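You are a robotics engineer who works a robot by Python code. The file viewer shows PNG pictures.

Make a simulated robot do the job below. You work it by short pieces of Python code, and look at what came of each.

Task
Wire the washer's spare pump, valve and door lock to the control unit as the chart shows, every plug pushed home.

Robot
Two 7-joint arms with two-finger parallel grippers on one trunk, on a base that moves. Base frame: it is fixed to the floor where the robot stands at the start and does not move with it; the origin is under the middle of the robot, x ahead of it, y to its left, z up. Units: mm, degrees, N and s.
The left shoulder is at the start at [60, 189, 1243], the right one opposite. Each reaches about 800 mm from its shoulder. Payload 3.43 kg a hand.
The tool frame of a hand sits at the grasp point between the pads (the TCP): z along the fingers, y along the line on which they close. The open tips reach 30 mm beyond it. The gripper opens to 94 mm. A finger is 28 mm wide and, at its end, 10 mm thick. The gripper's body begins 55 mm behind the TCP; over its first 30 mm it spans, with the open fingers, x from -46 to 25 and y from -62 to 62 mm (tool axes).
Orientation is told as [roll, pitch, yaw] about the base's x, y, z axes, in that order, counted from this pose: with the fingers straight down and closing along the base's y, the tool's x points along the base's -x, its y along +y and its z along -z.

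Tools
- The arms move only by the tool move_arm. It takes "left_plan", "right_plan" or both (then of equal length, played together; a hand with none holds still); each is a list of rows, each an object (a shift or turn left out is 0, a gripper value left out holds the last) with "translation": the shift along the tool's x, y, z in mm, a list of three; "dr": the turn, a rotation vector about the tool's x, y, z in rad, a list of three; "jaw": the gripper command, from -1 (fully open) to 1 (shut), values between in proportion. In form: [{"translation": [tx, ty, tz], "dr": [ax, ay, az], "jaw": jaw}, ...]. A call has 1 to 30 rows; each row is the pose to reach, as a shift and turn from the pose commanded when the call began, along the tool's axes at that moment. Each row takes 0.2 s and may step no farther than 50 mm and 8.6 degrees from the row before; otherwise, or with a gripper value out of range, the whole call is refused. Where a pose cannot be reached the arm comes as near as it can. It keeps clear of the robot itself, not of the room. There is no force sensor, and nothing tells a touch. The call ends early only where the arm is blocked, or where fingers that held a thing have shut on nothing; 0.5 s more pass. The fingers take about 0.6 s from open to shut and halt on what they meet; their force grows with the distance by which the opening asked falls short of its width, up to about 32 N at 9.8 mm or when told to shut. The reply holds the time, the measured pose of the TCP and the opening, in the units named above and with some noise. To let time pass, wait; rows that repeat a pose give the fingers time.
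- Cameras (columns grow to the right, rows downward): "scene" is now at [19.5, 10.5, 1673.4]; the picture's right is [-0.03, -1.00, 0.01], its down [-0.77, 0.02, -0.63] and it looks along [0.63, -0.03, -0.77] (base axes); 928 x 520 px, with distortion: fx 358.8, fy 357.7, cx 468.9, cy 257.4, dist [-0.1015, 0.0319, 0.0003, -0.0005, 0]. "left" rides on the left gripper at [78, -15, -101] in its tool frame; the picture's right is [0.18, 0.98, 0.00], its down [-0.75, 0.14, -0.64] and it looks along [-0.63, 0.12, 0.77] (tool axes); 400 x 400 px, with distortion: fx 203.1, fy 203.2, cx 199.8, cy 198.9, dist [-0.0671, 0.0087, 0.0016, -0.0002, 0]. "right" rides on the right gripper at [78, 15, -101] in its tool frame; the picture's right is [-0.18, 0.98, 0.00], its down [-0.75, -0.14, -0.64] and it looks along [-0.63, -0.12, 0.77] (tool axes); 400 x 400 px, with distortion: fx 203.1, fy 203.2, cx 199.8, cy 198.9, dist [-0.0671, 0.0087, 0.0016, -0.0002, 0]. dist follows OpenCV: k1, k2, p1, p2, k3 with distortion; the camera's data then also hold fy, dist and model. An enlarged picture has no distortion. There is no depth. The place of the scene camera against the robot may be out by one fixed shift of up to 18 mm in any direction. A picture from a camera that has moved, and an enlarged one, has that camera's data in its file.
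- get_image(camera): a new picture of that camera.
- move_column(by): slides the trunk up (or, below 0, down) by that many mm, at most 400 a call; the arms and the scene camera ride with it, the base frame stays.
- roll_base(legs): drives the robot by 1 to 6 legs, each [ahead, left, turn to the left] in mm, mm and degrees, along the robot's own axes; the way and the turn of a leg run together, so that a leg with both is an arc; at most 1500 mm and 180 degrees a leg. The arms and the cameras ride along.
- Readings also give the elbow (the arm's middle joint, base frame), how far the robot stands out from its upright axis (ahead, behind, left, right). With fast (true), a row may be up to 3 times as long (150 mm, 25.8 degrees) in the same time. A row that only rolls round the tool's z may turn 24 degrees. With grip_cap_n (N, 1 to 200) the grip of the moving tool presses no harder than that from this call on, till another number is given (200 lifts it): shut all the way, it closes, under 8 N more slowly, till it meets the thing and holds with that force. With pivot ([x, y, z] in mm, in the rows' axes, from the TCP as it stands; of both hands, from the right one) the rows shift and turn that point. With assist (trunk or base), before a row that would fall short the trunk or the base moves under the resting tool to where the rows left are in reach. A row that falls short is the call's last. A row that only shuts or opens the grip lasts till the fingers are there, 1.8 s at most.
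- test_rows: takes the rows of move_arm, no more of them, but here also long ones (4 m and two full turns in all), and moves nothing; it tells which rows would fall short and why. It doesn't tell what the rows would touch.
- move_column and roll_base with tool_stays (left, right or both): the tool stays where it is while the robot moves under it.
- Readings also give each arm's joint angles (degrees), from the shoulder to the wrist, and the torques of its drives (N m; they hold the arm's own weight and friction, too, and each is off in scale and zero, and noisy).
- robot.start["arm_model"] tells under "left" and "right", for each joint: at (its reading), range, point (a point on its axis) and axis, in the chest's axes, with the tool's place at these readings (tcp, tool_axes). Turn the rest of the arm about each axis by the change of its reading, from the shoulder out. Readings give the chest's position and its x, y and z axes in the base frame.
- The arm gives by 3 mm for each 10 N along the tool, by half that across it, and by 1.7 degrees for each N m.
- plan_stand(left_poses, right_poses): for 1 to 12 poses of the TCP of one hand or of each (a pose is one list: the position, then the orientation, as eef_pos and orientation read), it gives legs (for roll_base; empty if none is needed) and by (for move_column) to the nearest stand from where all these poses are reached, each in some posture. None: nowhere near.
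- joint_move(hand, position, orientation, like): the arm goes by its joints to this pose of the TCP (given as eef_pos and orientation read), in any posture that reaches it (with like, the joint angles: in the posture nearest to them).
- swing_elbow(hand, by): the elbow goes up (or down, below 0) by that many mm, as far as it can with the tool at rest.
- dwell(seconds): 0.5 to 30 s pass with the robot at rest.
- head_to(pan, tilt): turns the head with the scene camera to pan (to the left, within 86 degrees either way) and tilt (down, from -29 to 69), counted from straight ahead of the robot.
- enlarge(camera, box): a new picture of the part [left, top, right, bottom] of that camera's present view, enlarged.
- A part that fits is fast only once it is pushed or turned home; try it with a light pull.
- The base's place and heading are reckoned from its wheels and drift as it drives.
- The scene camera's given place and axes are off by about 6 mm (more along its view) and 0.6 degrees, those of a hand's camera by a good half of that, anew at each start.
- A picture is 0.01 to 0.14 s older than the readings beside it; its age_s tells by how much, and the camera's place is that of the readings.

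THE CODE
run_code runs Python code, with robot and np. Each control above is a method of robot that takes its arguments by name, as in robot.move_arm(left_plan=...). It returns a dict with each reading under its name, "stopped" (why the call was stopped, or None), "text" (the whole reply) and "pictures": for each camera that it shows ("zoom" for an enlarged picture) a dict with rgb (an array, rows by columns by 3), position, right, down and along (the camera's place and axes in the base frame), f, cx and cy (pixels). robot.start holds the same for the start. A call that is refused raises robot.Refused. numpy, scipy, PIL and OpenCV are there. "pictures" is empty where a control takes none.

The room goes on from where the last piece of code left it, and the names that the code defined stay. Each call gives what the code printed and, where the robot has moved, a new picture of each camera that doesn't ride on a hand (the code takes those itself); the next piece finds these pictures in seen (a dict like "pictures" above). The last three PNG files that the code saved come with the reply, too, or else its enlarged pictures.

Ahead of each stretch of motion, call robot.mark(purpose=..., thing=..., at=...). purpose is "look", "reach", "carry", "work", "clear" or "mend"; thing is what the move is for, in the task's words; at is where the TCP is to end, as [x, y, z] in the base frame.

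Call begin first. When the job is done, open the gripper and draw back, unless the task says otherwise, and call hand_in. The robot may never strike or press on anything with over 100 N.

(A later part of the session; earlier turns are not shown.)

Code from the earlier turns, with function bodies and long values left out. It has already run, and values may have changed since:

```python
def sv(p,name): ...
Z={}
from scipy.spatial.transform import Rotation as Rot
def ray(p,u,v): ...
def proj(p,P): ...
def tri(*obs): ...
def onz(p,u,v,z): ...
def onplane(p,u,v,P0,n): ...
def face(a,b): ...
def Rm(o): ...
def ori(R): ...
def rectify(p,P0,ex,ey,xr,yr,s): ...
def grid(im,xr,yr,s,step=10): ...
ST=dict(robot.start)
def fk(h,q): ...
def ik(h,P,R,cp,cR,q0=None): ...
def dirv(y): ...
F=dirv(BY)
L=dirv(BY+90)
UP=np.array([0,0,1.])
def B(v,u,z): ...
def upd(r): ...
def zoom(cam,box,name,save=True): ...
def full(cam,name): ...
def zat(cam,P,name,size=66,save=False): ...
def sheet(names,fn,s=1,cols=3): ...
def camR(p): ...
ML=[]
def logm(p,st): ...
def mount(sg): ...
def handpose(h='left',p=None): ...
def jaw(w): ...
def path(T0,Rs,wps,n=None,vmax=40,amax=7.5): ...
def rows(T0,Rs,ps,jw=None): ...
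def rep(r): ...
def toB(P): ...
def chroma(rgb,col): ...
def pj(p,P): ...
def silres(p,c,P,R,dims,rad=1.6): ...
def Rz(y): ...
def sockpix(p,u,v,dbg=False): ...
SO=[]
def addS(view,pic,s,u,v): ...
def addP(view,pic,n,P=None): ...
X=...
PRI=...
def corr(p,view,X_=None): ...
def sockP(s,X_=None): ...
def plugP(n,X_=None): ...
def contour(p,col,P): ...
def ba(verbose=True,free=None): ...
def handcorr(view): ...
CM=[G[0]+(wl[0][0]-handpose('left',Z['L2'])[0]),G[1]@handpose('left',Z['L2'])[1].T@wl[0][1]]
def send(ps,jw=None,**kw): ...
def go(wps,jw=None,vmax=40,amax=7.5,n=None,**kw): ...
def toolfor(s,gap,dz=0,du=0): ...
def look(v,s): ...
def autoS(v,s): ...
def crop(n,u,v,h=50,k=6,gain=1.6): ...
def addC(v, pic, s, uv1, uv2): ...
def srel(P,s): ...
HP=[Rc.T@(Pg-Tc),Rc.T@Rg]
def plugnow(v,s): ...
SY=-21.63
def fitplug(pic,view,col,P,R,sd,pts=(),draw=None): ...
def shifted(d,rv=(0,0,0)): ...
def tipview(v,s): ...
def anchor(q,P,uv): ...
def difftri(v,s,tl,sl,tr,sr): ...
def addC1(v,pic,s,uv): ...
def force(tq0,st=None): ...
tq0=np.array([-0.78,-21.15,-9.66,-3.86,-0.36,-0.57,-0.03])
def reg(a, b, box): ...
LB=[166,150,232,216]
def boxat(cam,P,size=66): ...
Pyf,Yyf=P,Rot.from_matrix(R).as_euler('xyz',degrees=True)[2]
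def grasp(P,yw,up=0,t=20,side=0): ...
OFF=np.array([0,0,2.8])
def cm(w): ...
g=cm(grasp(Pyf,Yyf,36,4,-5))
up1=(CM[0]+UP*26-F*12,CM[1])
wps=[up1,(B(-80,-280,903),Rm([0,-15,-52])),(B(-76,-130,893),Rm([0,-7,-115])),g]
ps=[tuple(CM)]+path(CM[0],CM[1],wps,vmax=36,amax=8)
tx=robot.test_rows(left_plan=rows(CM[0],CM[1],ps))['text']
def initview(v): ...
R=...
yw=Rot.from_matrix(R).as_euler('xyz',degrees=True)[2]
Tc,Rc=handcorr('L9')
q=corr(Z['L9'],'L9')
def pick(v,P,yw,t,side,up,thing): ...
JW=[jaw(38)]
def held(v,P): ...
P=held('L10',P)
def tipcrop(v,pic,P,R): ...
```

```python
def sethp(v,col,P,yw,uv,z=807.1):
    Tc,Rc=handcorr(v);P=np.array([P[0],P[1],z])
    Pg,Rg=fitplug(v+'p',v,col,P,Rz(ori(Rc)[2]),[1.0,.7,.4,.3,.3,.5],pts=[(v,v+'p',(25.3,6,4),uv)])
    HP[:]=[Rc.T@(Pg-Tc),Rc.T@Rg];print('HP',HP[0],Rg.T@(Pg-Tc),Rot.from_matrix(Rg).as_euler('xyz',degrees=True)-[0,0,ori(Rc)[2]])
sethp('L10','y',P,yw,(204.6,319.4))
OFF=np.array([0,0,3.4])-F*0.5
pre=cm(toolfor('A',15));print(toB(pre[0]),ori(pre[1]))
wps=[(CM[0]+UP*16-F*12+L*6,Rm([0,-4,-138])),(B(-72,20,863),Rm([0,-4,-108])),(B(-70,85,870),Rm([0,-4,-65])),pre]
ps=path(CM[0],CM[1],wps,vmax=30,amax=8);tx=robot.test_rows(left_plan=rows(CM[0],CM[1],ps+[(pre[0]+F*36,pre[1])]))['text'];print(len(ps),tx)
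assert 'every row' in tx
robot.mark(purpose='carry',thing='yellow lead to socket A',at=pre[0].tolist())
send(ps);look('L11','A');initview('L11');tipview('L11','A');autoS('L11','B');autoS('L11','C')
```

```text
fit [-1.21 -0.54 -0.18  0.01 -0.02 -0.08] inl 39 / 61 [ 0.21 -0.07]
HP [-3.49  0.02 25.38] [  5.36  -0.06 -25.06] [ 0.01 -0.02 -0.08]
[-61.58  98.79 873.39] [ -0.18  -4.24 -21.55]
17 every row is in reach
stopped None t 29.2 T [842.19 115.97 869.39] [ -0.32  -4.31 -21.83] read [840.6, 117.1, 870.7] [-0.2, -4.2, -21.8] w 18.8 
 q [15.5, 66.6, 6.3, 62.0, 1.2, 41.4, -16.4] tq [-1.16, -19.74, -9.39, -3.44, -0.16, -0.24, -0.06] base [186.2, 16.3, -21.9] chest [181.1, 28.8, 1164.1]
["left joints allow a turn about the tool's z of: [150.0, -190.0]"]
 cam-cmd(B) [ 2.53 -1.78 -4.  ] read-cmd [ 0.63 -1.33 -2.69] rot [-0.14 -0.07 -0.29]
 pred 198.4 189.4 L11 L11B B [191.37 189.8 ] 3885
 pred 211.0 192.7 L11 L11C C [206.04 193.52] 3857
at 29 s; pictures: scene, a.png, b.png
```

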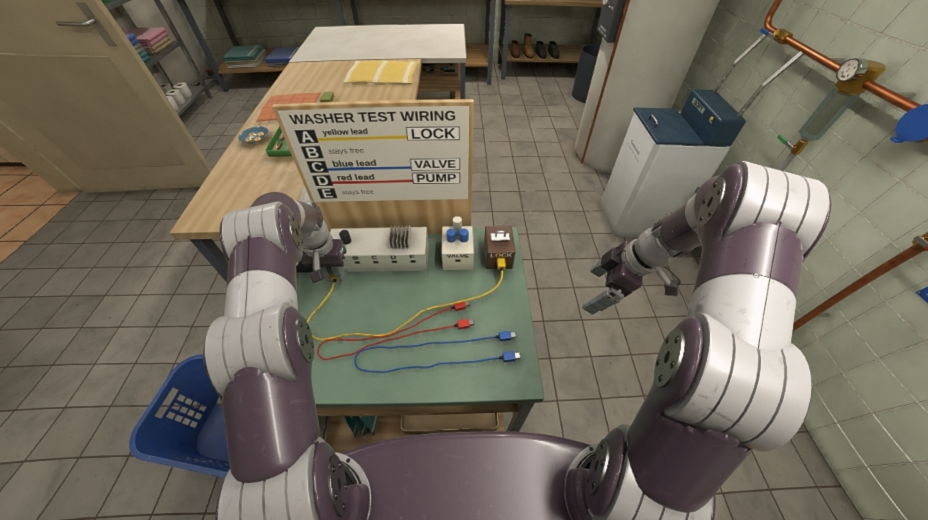

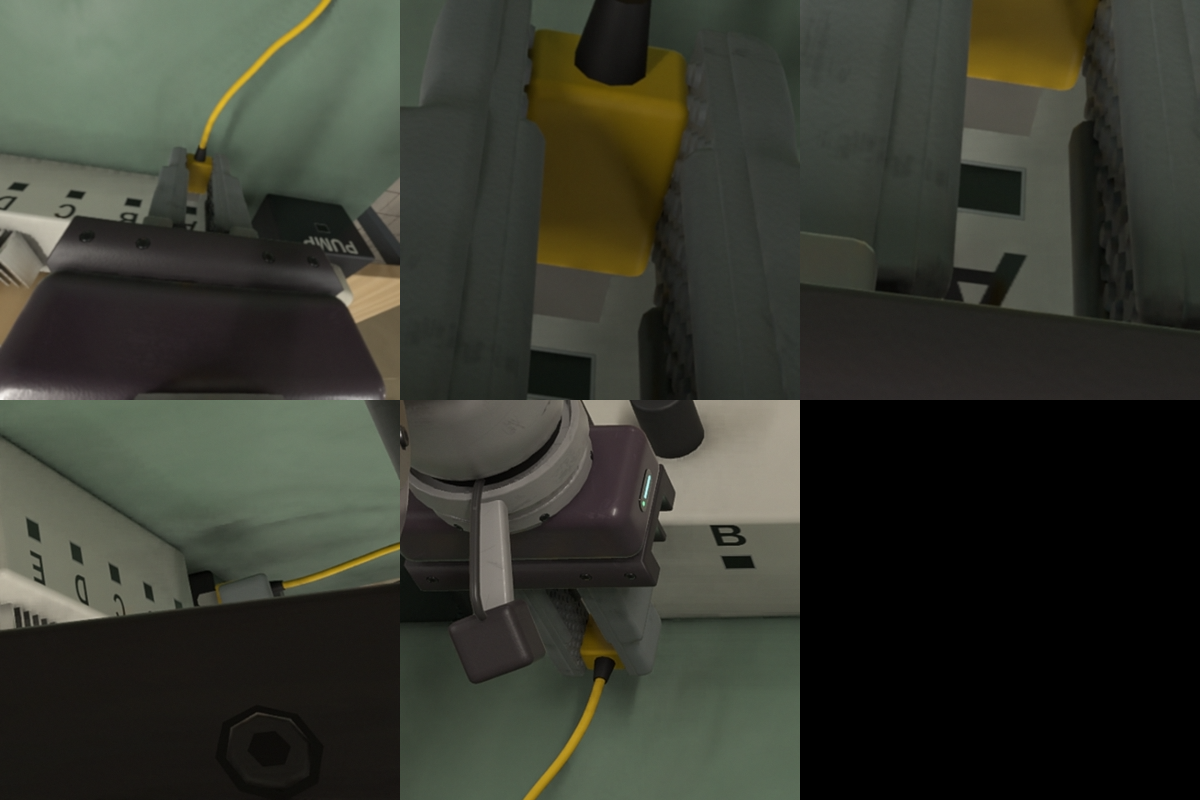

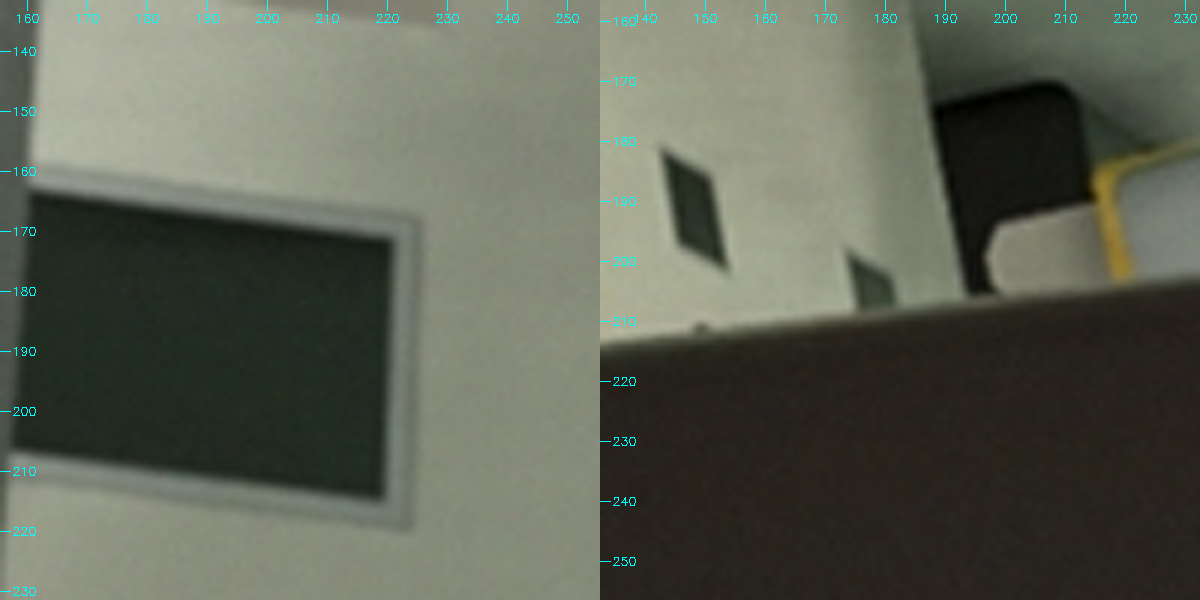

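```python
autoS('L11','D');autoS('L11','PUMP');addC('L11','L11s','A',(221,171.3),(219.5,214.7))
addS('R11','L11r','B',148.5,191.5);addS('R11','L11r','C',114,174);addS('R11','L11r','D',77,152)
ba(['cL','pz','vL11','vR11','cu','s']);Pp,Rp=plugnow('L11','A')
cs=Pp+np.array([[25.3,6,4],[25.3,-6,-4]])@Rp.T
print(pj(corr(Z['L11s'],'L11'),cs)[0],pj(corr(Z['L11r'],'R11'),cs)[0])
print('side',srel(onplane(corr(Z['L11r'],'R11'),198.7,193.7,cs[1],L),'A')-[-1.7,-6,-4])
sheet([tipcrop('L11','L11s',Pp,Rp)],'b.png');zoom('scene',[300,260,530,380],'s8')
```

```text
pred 121.4 195.6 L11 L11D D [117.61 196.71] 3708
 pred 159.9 182.6 L11 L11PUMP PUMP [147.59 181.97] 2331
R11 L11r B [148.25 191.49] 92
R11 L11r C [114.21 173.2 ] 116
R11 L11r D [ 75.99 152.73] 142
{}
cL [ 1.56  1.82 -4.4  -0.01  0.11  0.11] +- [0.26 0.45 0.58 0.07 0.07 0.07]
pz [806.86] +- [0.59]
cu [-12.71  -1.4  844.72   0.33  50.01] +- [0.43 0.4  0.59 0.09 0.08]
sPUMP [-14.01 233.41 844.87] +- [0.79 0.91 0.71]
sVALVE [ -11.53 -221.4   844.79] +- [0.46 0.44 0.59]
sLOCK [ -10.93 -336.15  844.8 ] +- [0.52 0.46 0.59]
vL11 [ 0.92 -0.36 -1.41 -0.01  0.07  0.02] +- [0.45 0.4  0.4  0.08 0.06 0.05]
vR11 [-0.95  0.12  0.1  -0.01 -0.1   0.02] +- [0.65 0.65 0.79 0.06 0.06 0.08]
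L11 tip rel [-14.77  -0.7    0.43] rpy [-0.07 -0.07 -0.26] true-cmd [ 1.13 -0.94 -3.24]
[[231.73 136.57]
 [149.76  85.  ]] [[208.96 211.06]
 [199.67 194.26]]
side [-14.27  -0.7   -0.03]
at 29 s; pictures: b.png, s8.png
```

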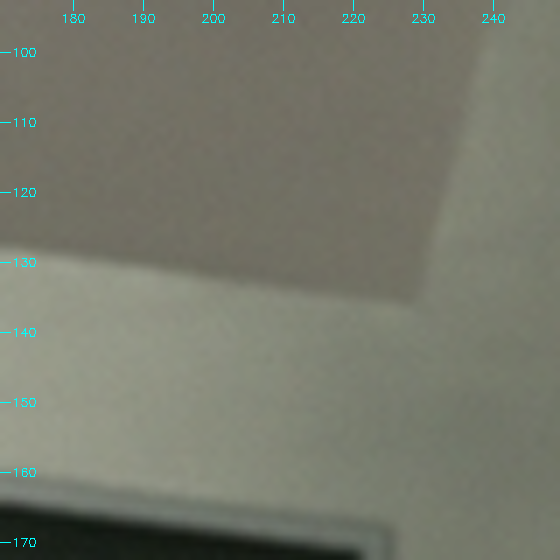

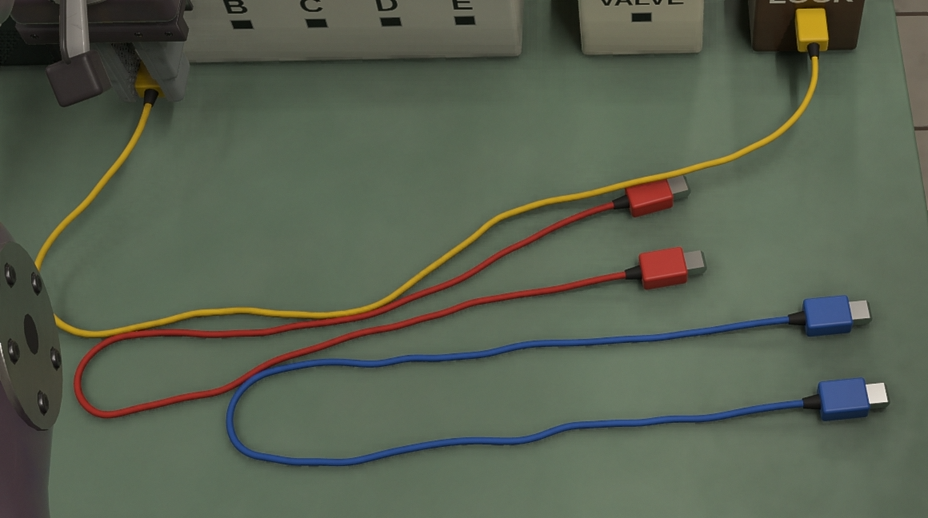

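```python
def insert(v,s,rel,rv,others,thing,over=6.0):
    global tq0
    tq0=np.array(ST['left_joint torques']);x,y,z=rel
    a=shifted([-x-6,-y,-z],rv);b=shifted([-x+4,-y,-z],rv);c=shifted([-x+13+over,-y,-z],rv)
    robot.mark(purpose='work',thing=thing,at=(c[0]-OFF-F*over).tolist())
    go([a,b],vmax=6);f=force(tq0);print('F mouth',f)
    if f[0]>5.5 or np.abs(f[1:]).max()>7: look(v,s);print('HALT');return False
    go([c],vmax=5);print('F home',force(tq0));look(v,s);initview(v);zoom('left',LB,'k1',False)
    for o in others:autoS(v,o)
    ba(['v'+v],lambda k:k=='v'+v);plugnow(v,s);return True
def pull(thing,d):
    b=shifted([-d,0,0]);robot.mark(purpose='work',thing='light pull on '+thing,at=(b[0]-OFF+F*2).tolist())
    go([b],vmax=5,n=3);print('F pull',force(tq0));zoom('left',LB,'k2',False)
    print('face shift',reg(Z['k1'],Z['k2'],(135,275,225,375)),'plug shift',reg(Z['k1'],Z['k2'],(150,20,260,110)));sheet(['k1','k2'],'b.png')
ok=insert('L12','A',(-14.5,-0.9,-0.1),[0,0,0.3],['B','C'],'yellow lead plug into socket A')
```

```text
stopped None t 30.5 T [857.62 111.09 868.79] [ -0.21  -4.22 -21.23] read [856.0, 111.0, 871.1] [-0.3, -4.1, -21.2] w 18.8 
 q [15.0, 71.2, 3.6, 55.7, 1.0, 45.8, -15.1] tq [-2.2, -21.84, -10.29, -4.12, -0.02, -0.53, -0.07] base [186.2, 16.3, -21.9] chest [181.3, 29.0, 1164.1]
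["left joints allow a turn about the tool's z of: [150.0, -190.0]"]
 cam-cmd(B) [ 0.16 -1.38 -4.7 ] read-cmd [-1.3  -2.07 -2.39] rot [-0.03  0.02  0.02]
F mouth [ 1.3  -0.96  1.79]
stopped None t 31.8 T [868.07 108.46 870.04] [ -0.3   -3.53 -21.29] read [866.7, 108.0, 869.7] [-0.3, -3.5, -21.3] w 18.8 
 q [14.7, 76.1, 0.8, 49.2, 0.8, 50.9, -14.7] tq [-4.39, -23.5, -14.08, -8.17, 0.62, -2.81, -0.08] base [186.0, 16.4, -21.9] chest [178.0, 28.9, 1164.6]
["left joints allow a turn about the tool's z of: [150.0, -180.0]"]
 cam-cmd(B) [-4.16  0.   -3.45] read-cmd [-5.26 -0.94 -3.79] rot [-0.13  0.71 -0.05]
F home [12.14 -1.85  1.51]
 pred 203.1 197.9 L12 L12B B [208.94 193.4 ] 4232
 pred 216.4 203.1 L12 L12C C [223.58 198.91] 4088
{}
vL12 [-0.84 -0.22 -0.56 -0.02 -0.04 -0.02] +- [0.22 0.23 0.3  0.07 0.07 0.06]
L12 tip rel [12.79  0.24  0.2 ] rpy [-0.16  0.68  0.23] true-cmd [-4.48 -0.98 -3.14]
at 32 s; pictures: scene, a.png
```

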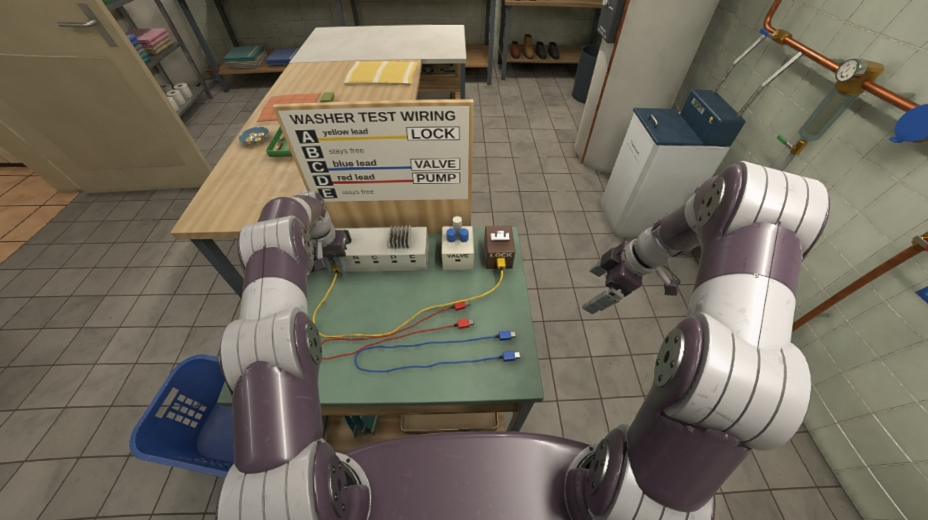

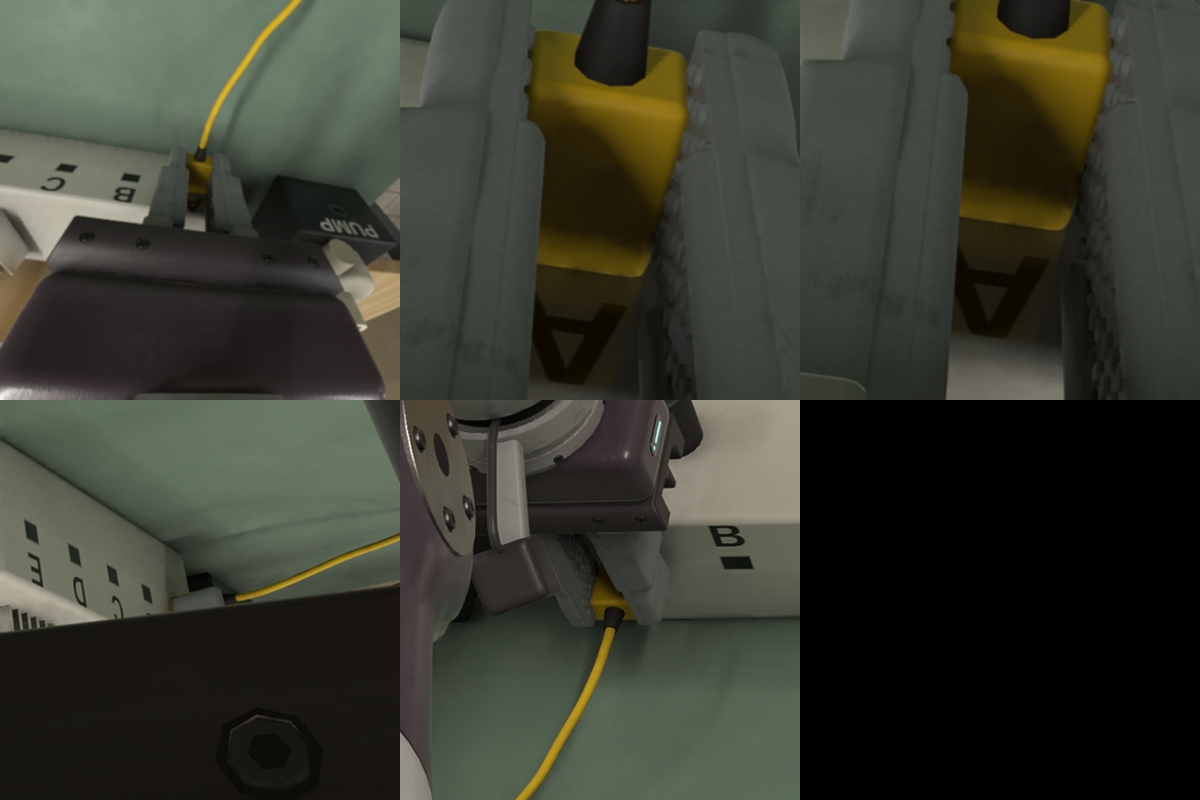

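```python
pull('the yellow plug in A',7.8)
def sceneplug(n,v):
    P,yw=plugP(n);zat('scene',P,v+n,86);P,R=fitplug(v+n,v,n[0],P,Rz(yw),[10,10,.01,.01,.01,20]);P,R=fitplug(v+n,v,n[0],P,R,[10,10,.01,.01,.01,20])
    yw=Rot.from_matrix(R).as_euler('xyz',degrees=True)[2];print(n,toB(P),yw);return P,yw
Prf,Yrf=sceneplug('rf','S13');Prn,Yrn=sceneplug('rn','S13');zat('right',Prf,'R13rf')
sheet(['S13rf'],'a.png');sheet(['R13rf'],'c.png',2)
```

```text
stopped None t 32.6 T [867.29 108.61 868.55] [ -0.14  -4.39 -21.29] read [866.3, 108.1, 869.4] [-0.2, -4.3, -21.3] w 18.8 
 q [14.8, 73.9, 2.1, 52.0, 1.0, 48.1, -14.9] tq [-1.14, -19.98, -9.18, -3.2, -0.02, 0.31, -0.13] base [186.4, 16.3, -21.9] chest [181.4, 29.6, 1163.6]
["left joints allow a turn about the tool's z of: [150.0, -190.0]"]
 cam-cmd(B) [ 2.87 -0.1  -4.94] read-cmd [ 2.14 -0.94 -4.09] rot [ 0.04 -0.15 -0.04]
F pull [-2.28 -1.08  2.04]
face shift (array([0.  , 1.75]), 0.99) plug shift (array([0., 0.]), 1.0)
 fit [ 0.92 -0.22 -0.    0.   -0.    6.6 ] inl 118 / 190 []
 fit [-0.    0.   -0.   -0.   -0.    0.02] inl 118 / 190 []
rf [-129.39 -224.8   806.87] -95.84601427565217
 fit [ 0.02 -0.07 -0.    0.   -0.    0.35] inl 174 / 174 []
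 fit [ 0.  0. -0.  0. -0.  0.] inl 174 / 174 []
rn [-182.48 -232.88  806.85] -102.27076979860172
at 33 s; pictures: scene, b.png, a.png, c.png
```

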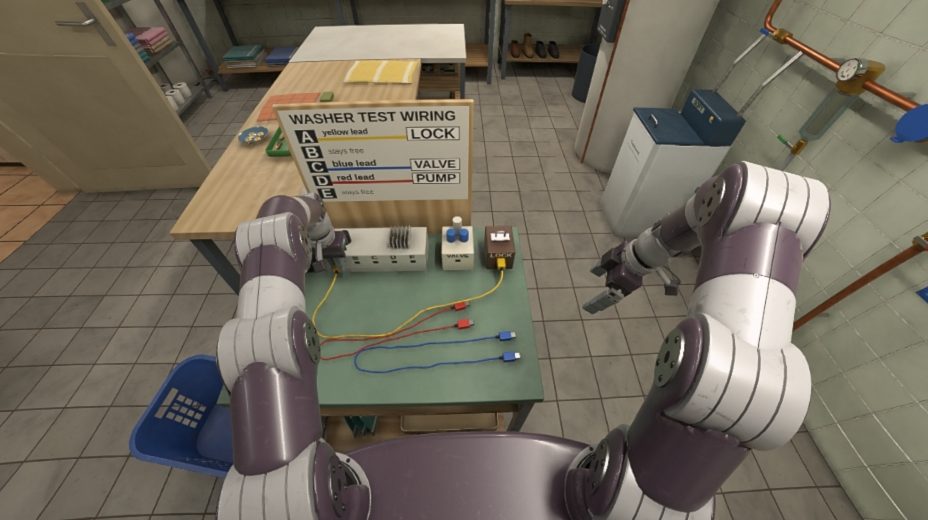

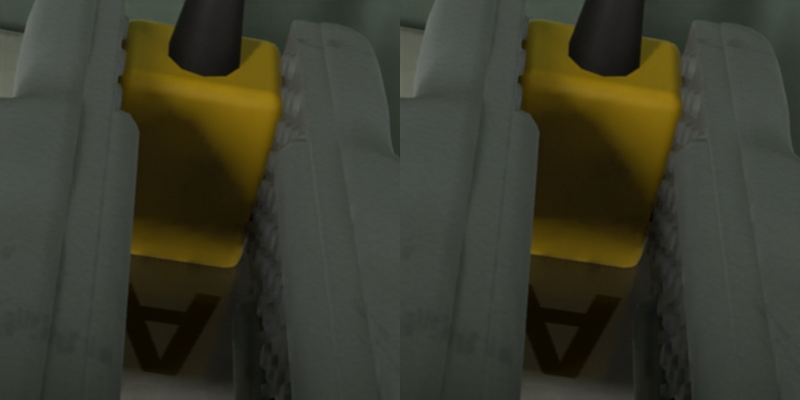

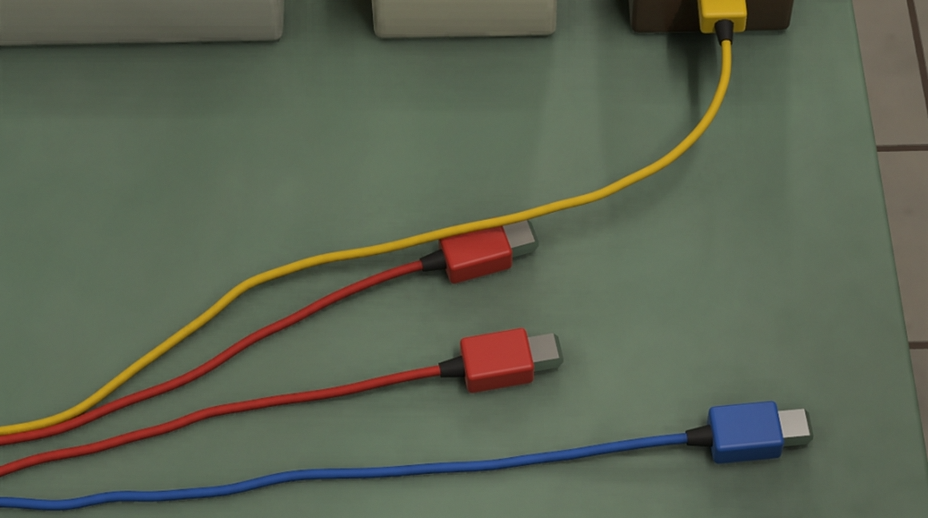

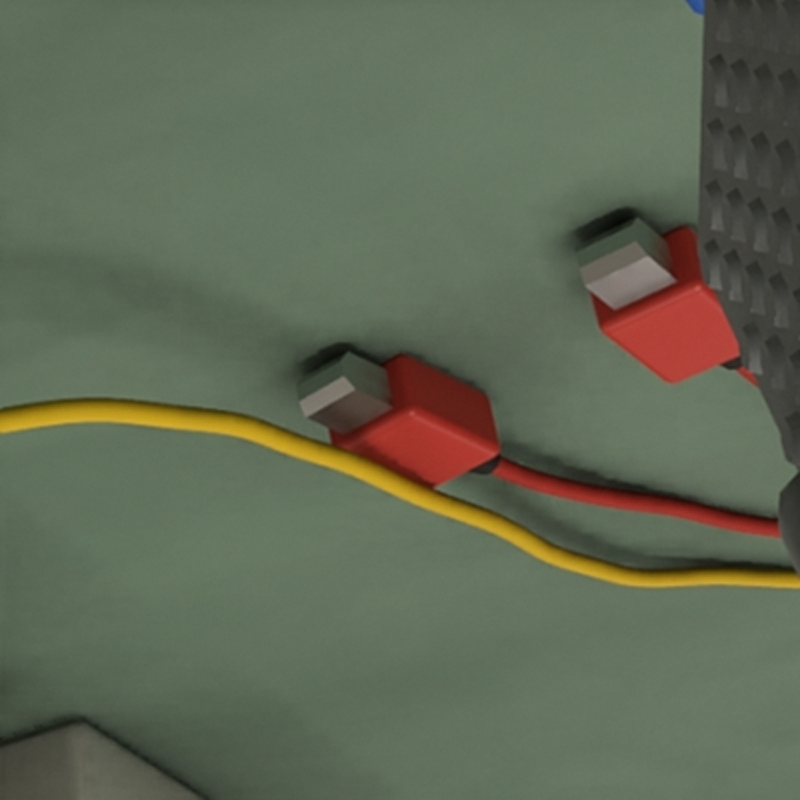

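```python
def cablepts(p,col,us,v0,v1):
    m=chroma(p['rgb'],col);out=[]
    for u in us:
        w=np.clip(m[v0:v1,u]-0.4,0,None)
        if w.sum()>0.3:out.append((u,v0+(w*np.arange(len(w))).sum()/w.sum()))
    return np.array(out)
qs=corr(Z['S13rf'],'S');qr=corr(Z['R13rf'],'R');qr=anchor(qr,Prf+Rz(Yrf)@[25.3,-6,4],(173.5,188))
cs=cablepts(qs,'y',range(240,680,25),120,320);cr=cablepts(qr,'y',range(0,400,2),180,320)
for u,v in cs:
    zs=np.arange(798,850,.2);W=np.array([onz(qs,u,v,z) for z in zs]);uv=pj(qr,W)[0];e=np.abs(uv[:,1]-np.interp(uv[:,0],*cr.T));i=e.argmin()
    print(Rz(Yrf).T@(W[i]-Prf),round(e[i],1))
```

```text
[-100.28   16.67   -8.87] 7.4
[-88.71  19.24  -8.87] 7.0
[-79.92   8.31  -3.27] 0.0
[-70.42   0.76   3.53] 0.0
[-59.45   0.68   5.53] 0.0
[-48.62  -0.09   7.93] 0.1
[-37.67  -0.19   8.93] 0.1
[-24.3    9.99  -7.67] 0.1
[-12.14  12.78  -4.07] 0.1
[ -7.92 -11.82  20.93] 0.0
[ 5.06 -5.12  8.53] 0.0
[18.54  2.31 13.33] 0.0
[28.64 -0.88 18.93] 0.1
[39.46 -1.91 20.93] 0.1
[50.34 -2.81 22.33] 0.0
[61.89 -1.83 23.73] 0.2
[73.59 -0.45 25.93] 0.1
[85.65  1.82 27.93] 0.1
at 33 s; pictures: none, as the robot has not moved
```

```python
def leave(thing,wps,nxt,at,w=32,**kw):
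    up1=(CM[0]+UP*26-F*10,CM[1]);ps=path(CM[0],CM[1],[up1]+wps,vmax=38,amax=8);tx=robot.test_rows(left_plan=rows(CM[0],CM[1],ps))['text'];print(len(ps),tx)
    assert 'every row' in tx
    JW[0]=jaw(w);robot.mark(purpose='clear',thing=thing,at=(up1[0]-OFF).tolist());send([tuple(CM)],JW[0])
    robot.mark(purpose=kw.get('purpose','reach'),thing=nxt,at=list(map(float,at)));send(ps)
g=cm(grasp(Prf+dirv(Yrf)*15,Yrf,36,20,-12))
leave('yellow plug in A',[(B(-85,20,905),Rm([0,-9,-42])),g],'red lead',grasp(Prf,Yrf)[0])
full('left','L14');initview('L14');zat('left',Prf,'L14p');zat('left',Prf,'L14w',160);zat('right',Prf,'t')
sheet(['L14','L14p','L14w','t'],'a.png',1.4,2)
```

```text
12 every row is in reach
stopped None t 33.5 T [865.52 107.9  870.63] [ -0.22  -4.12 -21.32] read [864.6, 109.1, 869.5] [-0.2, -3.8, -21.3] w 31.8 
 q [14.8, 74.0, 2.0, 51.9, 0.9, 48.6, -14.9] tq [-1.12, -20.93, -9.73, -3.46, -0.16, -0.35, -0.08] base [186.2, 16.3, -21.9] chest [179.7, 27.7, 1164.0]
["left joints allow a turn about the tool's z of: [150.0, -190.0]"]
 cam-cmd(B) [ 1.49 -1.42 -2.86] read-cmd [ 0.18 -0.65 -3.99] rot [-0.04  0.12 -0.07]
stopped None t 36.9 T [ 644.05 -157.26  870.  ] [  0.09 -20.   -95.7 ] read [643.6, -155.6, 870.4] [0.1, -19.9, -95.7] w 31.8 
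 q [-16.0, 45.3, 30.8, 75.0, 43.1, 24.6, -96.8] tq [-1.16, -16.73, -8.6, -2.62, -0.05, -0.14, -0.06] base [186.2, 16.3, -21.9] chest [180.4, 27.8, 1164.4]
["left joints allow a turn about the tool's z of: [80.0, -280.0]"]
 cam-cmd(B) [ 0.74 -1.47 -3.88] read-cmd [-0.3  -0.1  -3.48] rot [ 0.02 -0.09  0.18]
at 37 s; pictures: scene, a.png
```

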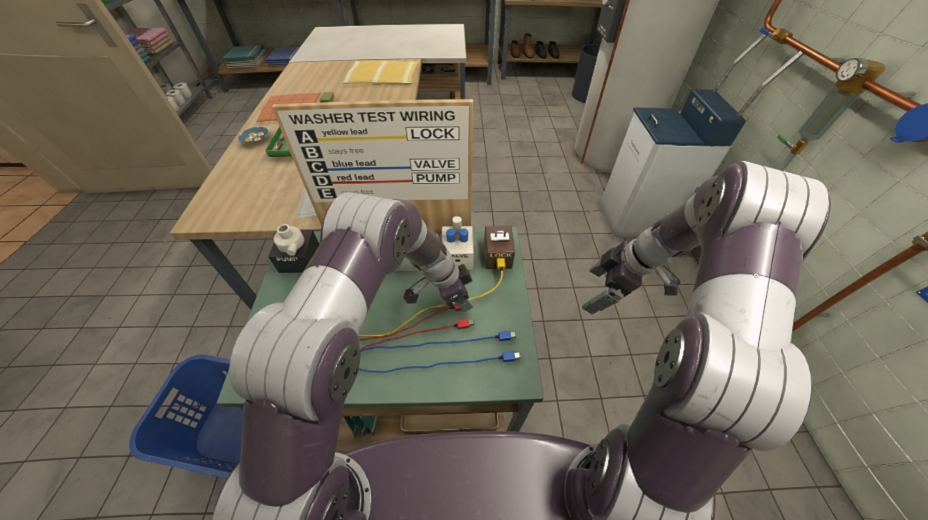

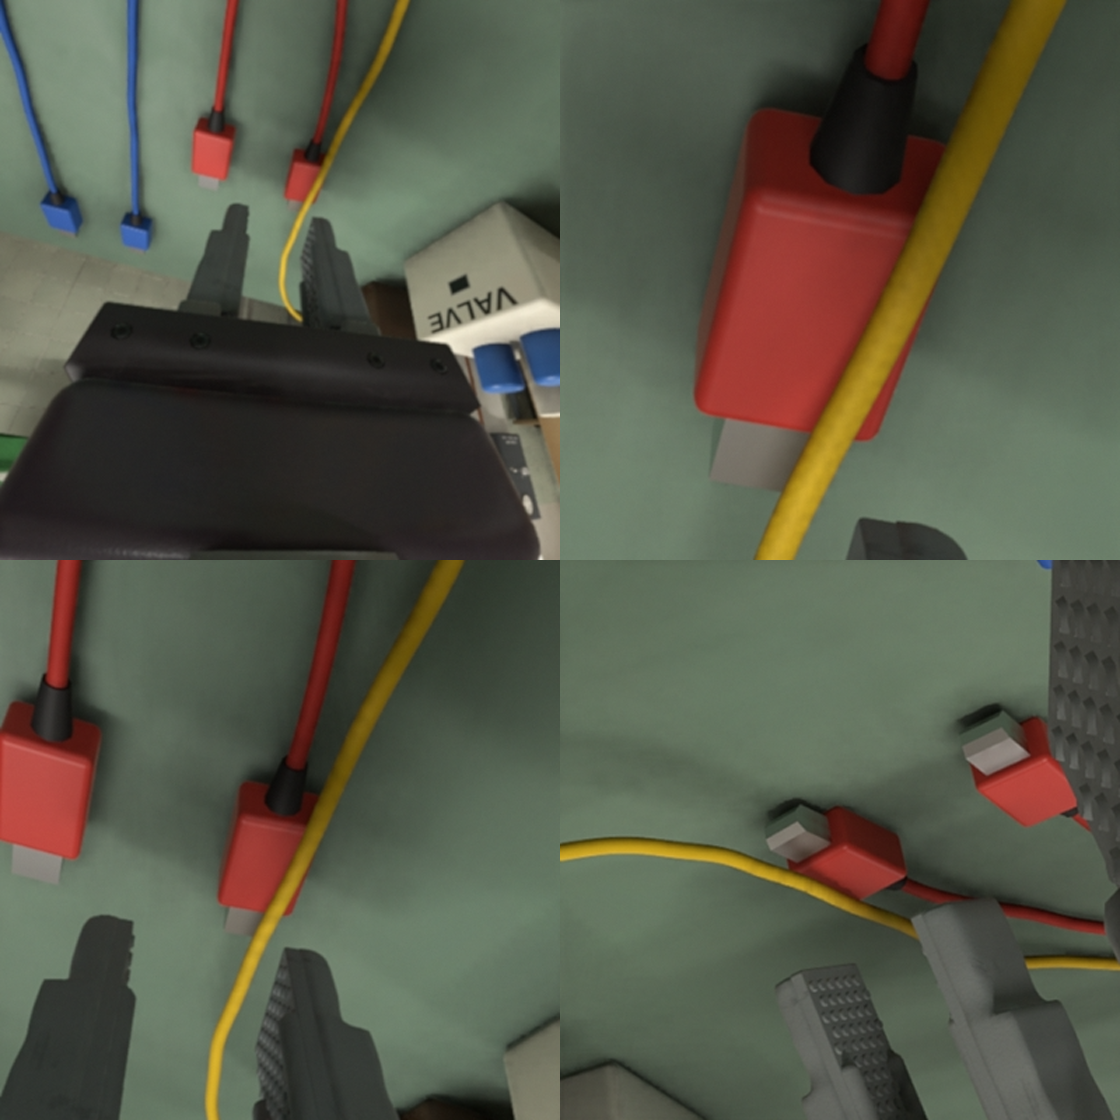

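```python
autoS('L14','VALVE')
for n in('bf','bn'):zat('left',plugP(n)[0],'L14'+n)
zat('left',Prn,'L14rn')
ba(['vL14'],lambda k:k=='vL14')
P,R=fitplug('L14p','L14','r',Prf,Rz(Yrf),[4,4,.4,.1,.1,5],pts=[('L14','L14p',(25.3,-6,4),(109,343))])
yw=Rot.from_matrix(R).as_euler('xyz',degrees=True)[2];Tc,Rc=handcorr('L14');print(toB(P),yw,R.T@(P-Tc),Rz(SY).T@(Tc-CM[0]))
Pn,Rn=fitplug('L14rn','L14','r',Prn,Rz(Yrn),[4,4,.4,.1,.1,5]);print('rn corners',(Pn+np.array([[14,10,7],[-14,10,7],[27,6,4]])@Rn.T-P)@R)
ql=corr(Z['L14w'],'L14');qt=dict(ql);qt['rgb']=np.ascontiguousarray(ql['rgb'].transpose(1,0,2));cl=cablepts(qt,'y',range(0,400,2),120,350)
for u,v in cs[3:]:
    zs=np.arange(798,850,.2);W=np.array([onz(qs,u,v,z) for z in zs]);uv=pj(ql,W)[0];e=np.abs(uv[:,0]-np.interp(uv[:,1],*cl.T));i=e.argmin()
    print(R.T@(W[i]-P),round(e[i],1))
```

```text
pred 162.5 189.8 L14 L14VALVE VALVE [167.06 188.03] 3882
{}
vL14 [-0.58 -0.3  -0.4  -0.01 -0.03  0.01] +- [0.4  0.28 0.53 0.07 0.07 0.08]
 fit [-0.72 -0.09  0.21  0.02  0.03  1.04] inl 37 / 97 [-1.05  1.63]
[-129.68 -224.14  807.08] -94.80446046203835 [ -2.55  12.85 -62.94] [-0.07 -1.33 -3.86]
 fit [-0.52 -0.44  0.38  0.02  0.    0.07] inl 80 / 105 []
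rn corners [[  7.34 -45.28   7.16]
 [-20.43 -41.68   7.15]
 [ 19.72 -50.92   4.17]]
[-69.44   3.64   0.68] 0.1
[-57.53   8.31  -5.71] 0.1
[-46.52   7.58  -3.71] 0.1
[-35.74   5.88  -0.3 ] 0.1
[-26.76  -2.8   14.71] 0.3
[-15.9   -3.93  24.31] 0.1
[-3.56  1.21 -1.28] 0.1
[ 7.7   1.03 -2.28] 0.1
[19.05  1.35 14.33] 0.1
[30.01  0.47 15.73] 0.1
[40.84 -0.75 17.74] 0.0
[51.75 -1.86 19.15] 0.1
[63.25 -1.32 20.95] 0.1
[75.01 -0.14 23.16] 0.1
[87.16  1.92 25.16] 0.0
at 37 s; pictures: 334_zoom.png, 336_zoom.png, 338_zoom.png
```

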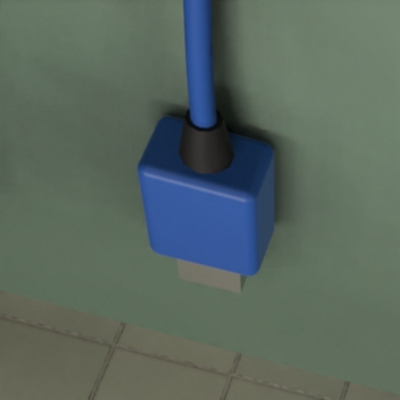

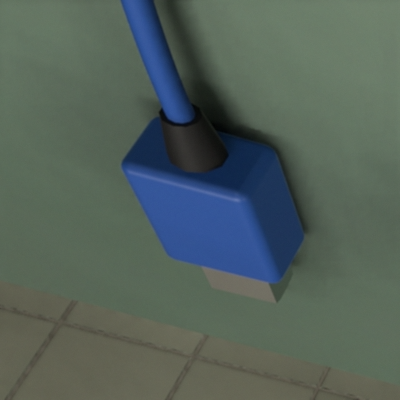

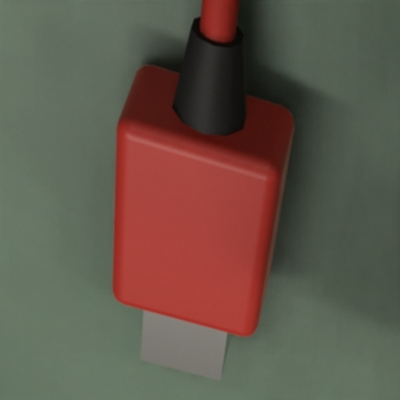

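```python
G=grasp(P,yw,-0.5);tg=(CM[0]+G[0]-Tc,G[1]@Rc.T@CM[1]);Rp=Rz(yw)
wps=[(tg[0]+Rp@np.array(d,float),tg[1]) for d in ([42,-34,32],[48,-33,10.5],[48,0,9.5],[22,0.5,2],[0,0,0])]
robot.mark(purpose='reach',thing='red lead, easing the yellow cord off its plug',at=G[0].tolist())
go(wps,vmax=12)
full('left','L15');initview('L15');zat('left',P,'L15p');zat('left',P,'L15w',160);zat('right',P,'t')
sheet(['L15','L15p','L15w','t'],'a.png',1.4,2);autoS('L15','VALVE');ba(['vL15'],lambda k:k=='vL15')
P2,R2=fitplug('L15p','L15','r',P,Rz(yw),[4,4,.4,.1,.1,5]);Tc,Rc=handcorr('L15');print(toB(P2),R2.T@(P2-Tc),Rot.from_matrix(R2).as_euler('xyz',degrees=True),ori(Rc))
```

```text
stopped None t 40.0 T [ 658.68 -141.58  835.62] [ -0.19 -20.16 -95.15] read [658.3, -141.7, 835.3] [-0.2, -20.0, -95.1] w 31.8 
 q [-13.2, 50.3, 32.7, 69.6, 45.1, 24.4, -101.2] tq [-0.84, -16.98, -8.79, -1.97, -0.14, -0.18, -0.02] base [186.2, 16.3, -21.9] chest [180.4, 27.8, 1164.4]
["left joints allow a turn about the tool's z of: [80.0, -280.0]"]
 cam-cmd(B) [ 1.05 -1.12 -2.43] read-cmd [ 0.74 -1.37 -2.75] rot [-0.2   0.04 -0.27]
 pred 168.5 178.7 L15 L15VALVE VALVE [164.4  206.55] 13095
{}
vL15 [ 0.59 -3.8   0.7   0.2   0.03 -0.12] +- [0.37 0.3  0.53 0.07 0.07 0.08]
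 fit [-0.34 -0.28 -0.31 -0.   -0.    2.68] inl 49 / 164 []
[-130.05 -223.9   806.77] [ 15.07  -2.23 -24.8 ] [ -0.    -0.   -92.12] [ -0.32 -19.97 -95.04]
at 40 s; pictures: scene, a.png
```

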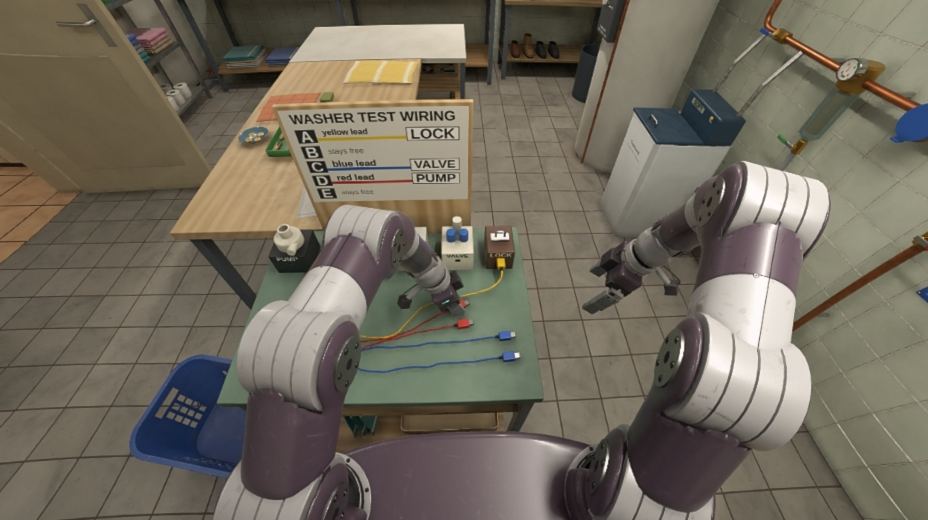

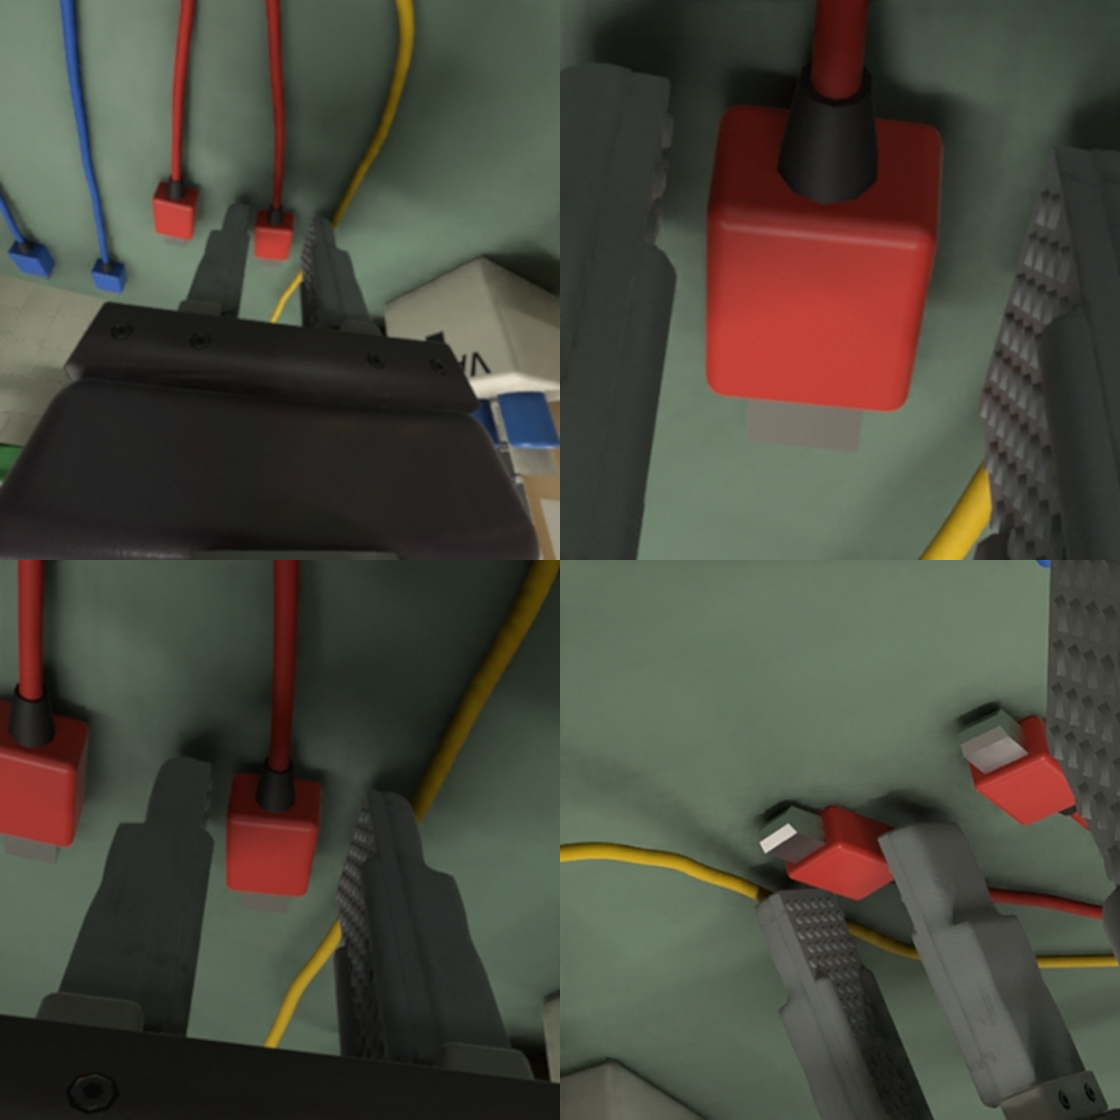

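```python
SO[:]=[o for o in SO if o[1]!='L15VALVE'];initview('L15')
P2,R2=fitplug('L15p','L15','r',P,Rz(yw+3),[4,4,.5,.1,.1,5],pts=[('L15','L15p',(25.3,6,4),(213,322)),('L15','L15p',(25.3,-6,4),(133,315))]);Tc,Rc=handcorr('L15')
rel=Rz(yw).T@(P2-Tc);print(toB(P2),rel,Rot.from_matrix(R2).as_euler('xyz',degrees=True),ori(Rc))
d=Rz(yw)@(rel-[14.2,0,-27.8]);print(d);assert np.linalg.norm(d)<3.5
tg=(CM[0]+d,CM[1]);send([tg,tg],lambda i,n:[jaw(24),1.0][i])
P=held('L16',P2);sheet([tipcrop('L16','L16p',P,Rz(yw))],'b.png')
```

```text
fit [-1.36 -0.4   0.1  -0.01  0.09  2.24] inl 156 / 164 [ 1.49  1.93 -2.93  0.31]
[-130.52 -222.99  807.19] [ 12.48  -1.4  -27.98] [ -0.01   0.09 -89.56] [ -0.19 -20.16 -95.15]
[-1.25  1.83 -0.18]
stopped None t 40.8 T [ 659.09 -139.13  835.7 ] [ -0.05 -20.29 -95.01] read [657.8, -139.0, 836.0] [-0.1, -20.2, -95.2] w 19.0 
 q [-13.0, 49.7, 33.6, 69.7, 46.2, 24.1, -102.4] tq [-1.11, -17.3, -8.4, -2.24, -0.01, -0.21, -0.07] base [186.2, 16.3, -21.9] chest [180.5, 27.9, 1164.4]
["left joints allow a turn about the tool's z of: [80.0, -290.0]"]
 cam-cmd(B) [ 2.35  0.09 -2.18] read-cmd [ 1.11 -0.28 -1.88] rot [-0.28 -0.13 -0.08]
at 41 s; pictures: scene, a.png, b.png
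```

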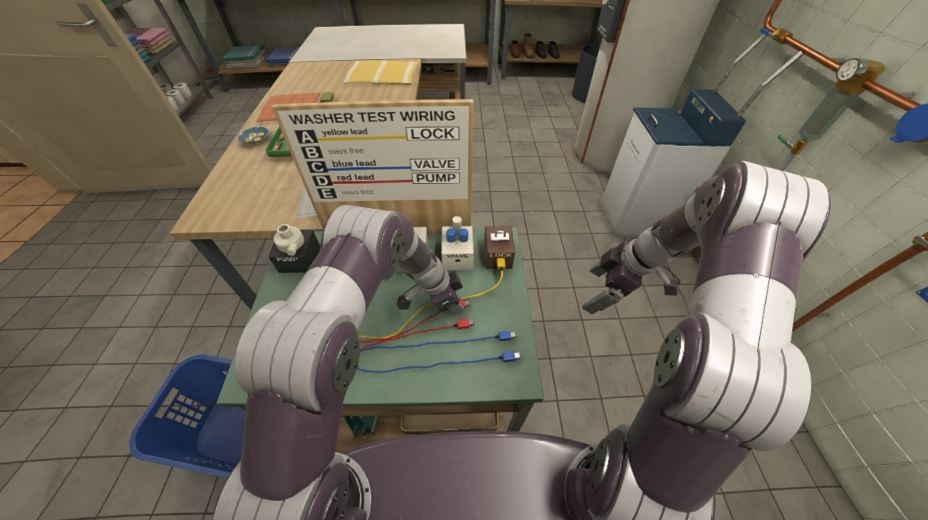

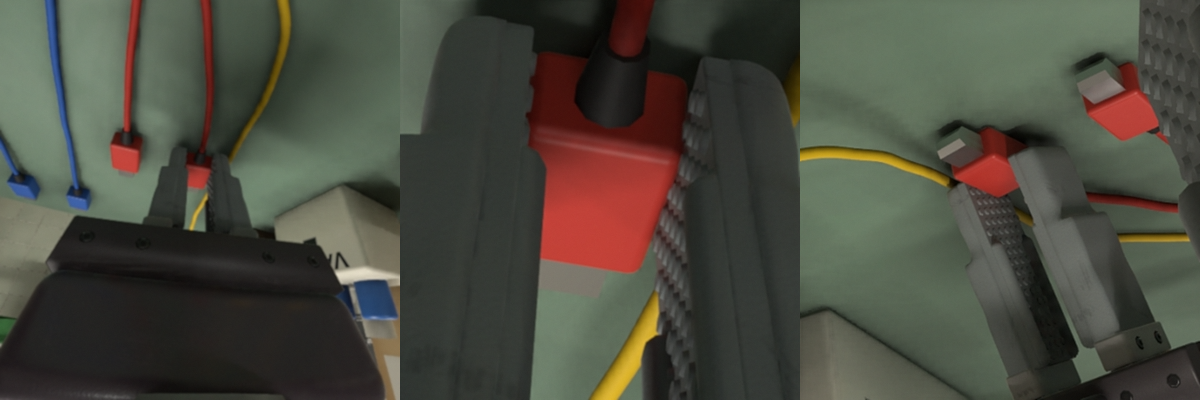

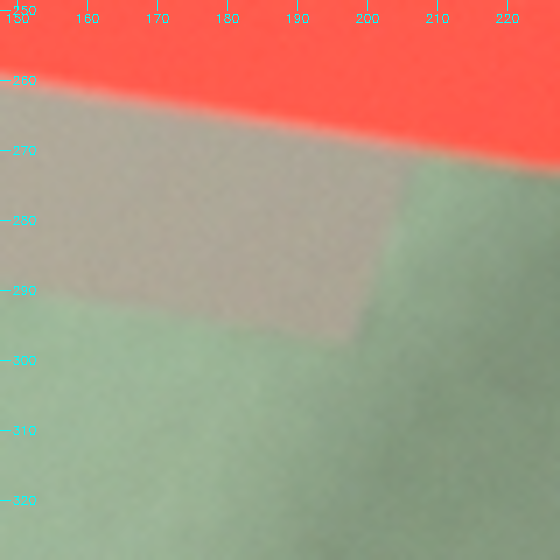

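```python
sethp('L16','r',P,yw,(198,298))
pre=cm(toolfor('PUMP',15));print(toB(pre[0]),ori(pre[1]))
wps=[(CM[0]+UP*26-F*8+L*8,CM[1]),(B(-130,-80,882),Rm([0,-20,-84])),(B(-115,130,888),Rm([0,-20,-58])),(B(-88,218,880),Rm([0,-20,-32])),pre]
ps=path(CM[0],CM[1],wps,vmax=34,amax=8);tx=robot.test_rows(left_plan=rows(CM[0],CM[1],ps+[(pre[0]+F*36,pre[1])]))['text'];print(len(ps),tx)
assert 'every row' in tx
robot.mark(purpose='carry',thing='red lead to PUMP',at=(pre[0]-OFF).tolist())
send(ps);look('L17','PUMP');initview('L17')
def both(v,s):
    q=corr(Z[v+'s'],v);u,w=pj(q,sockP(s)+L*4)[0][0];sheet([crop(v+'s',int(u),int(w)-14,60,7,2.0)],'b.png')
both('L17','PUMP')
```

```text
fit [ 1.45 -0.63  0.27  0.05  0.08 -1.12] inl 68 / 120 [ 0.26 -0.1 ]
HP [-5.71  0.02 32.15] [ 16.54   0.29 -28.15] [ 0.05  0.08 -1.12]
[-73.05 232.75 876.43] [ -0.1  -20.37 -20.5 ]
17 every row is in reach
stopped None t 45.2 T [881.87 246.91 874.13] [ -0.21 -20.27 -20.36] read [880.6, 244.9, 875.1] [-0.3, -20.4, -20.4] w 18.9 
 q [31.8, 62.8, 14.5, 58.9, 21.2, 27.9, -48.0] tq [-1.12, -19.44, -9.74, -3.63, -0.13, -0.45, -0.05] base [186.2, 16.3, -21.9] chest [180.6, 28.2, 1165.5]
["left joints allow a turn about the tool's z of: [120.0, -220.0]"]
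 cam-cmd(B) [ 1.74  0.54 -2.3 ] read-cmd [ 1.31 -1.8  -1.33] rot [-0.1   0.09  0.1 ]
at 45 s; pictures: scene, a.png, b.png
```

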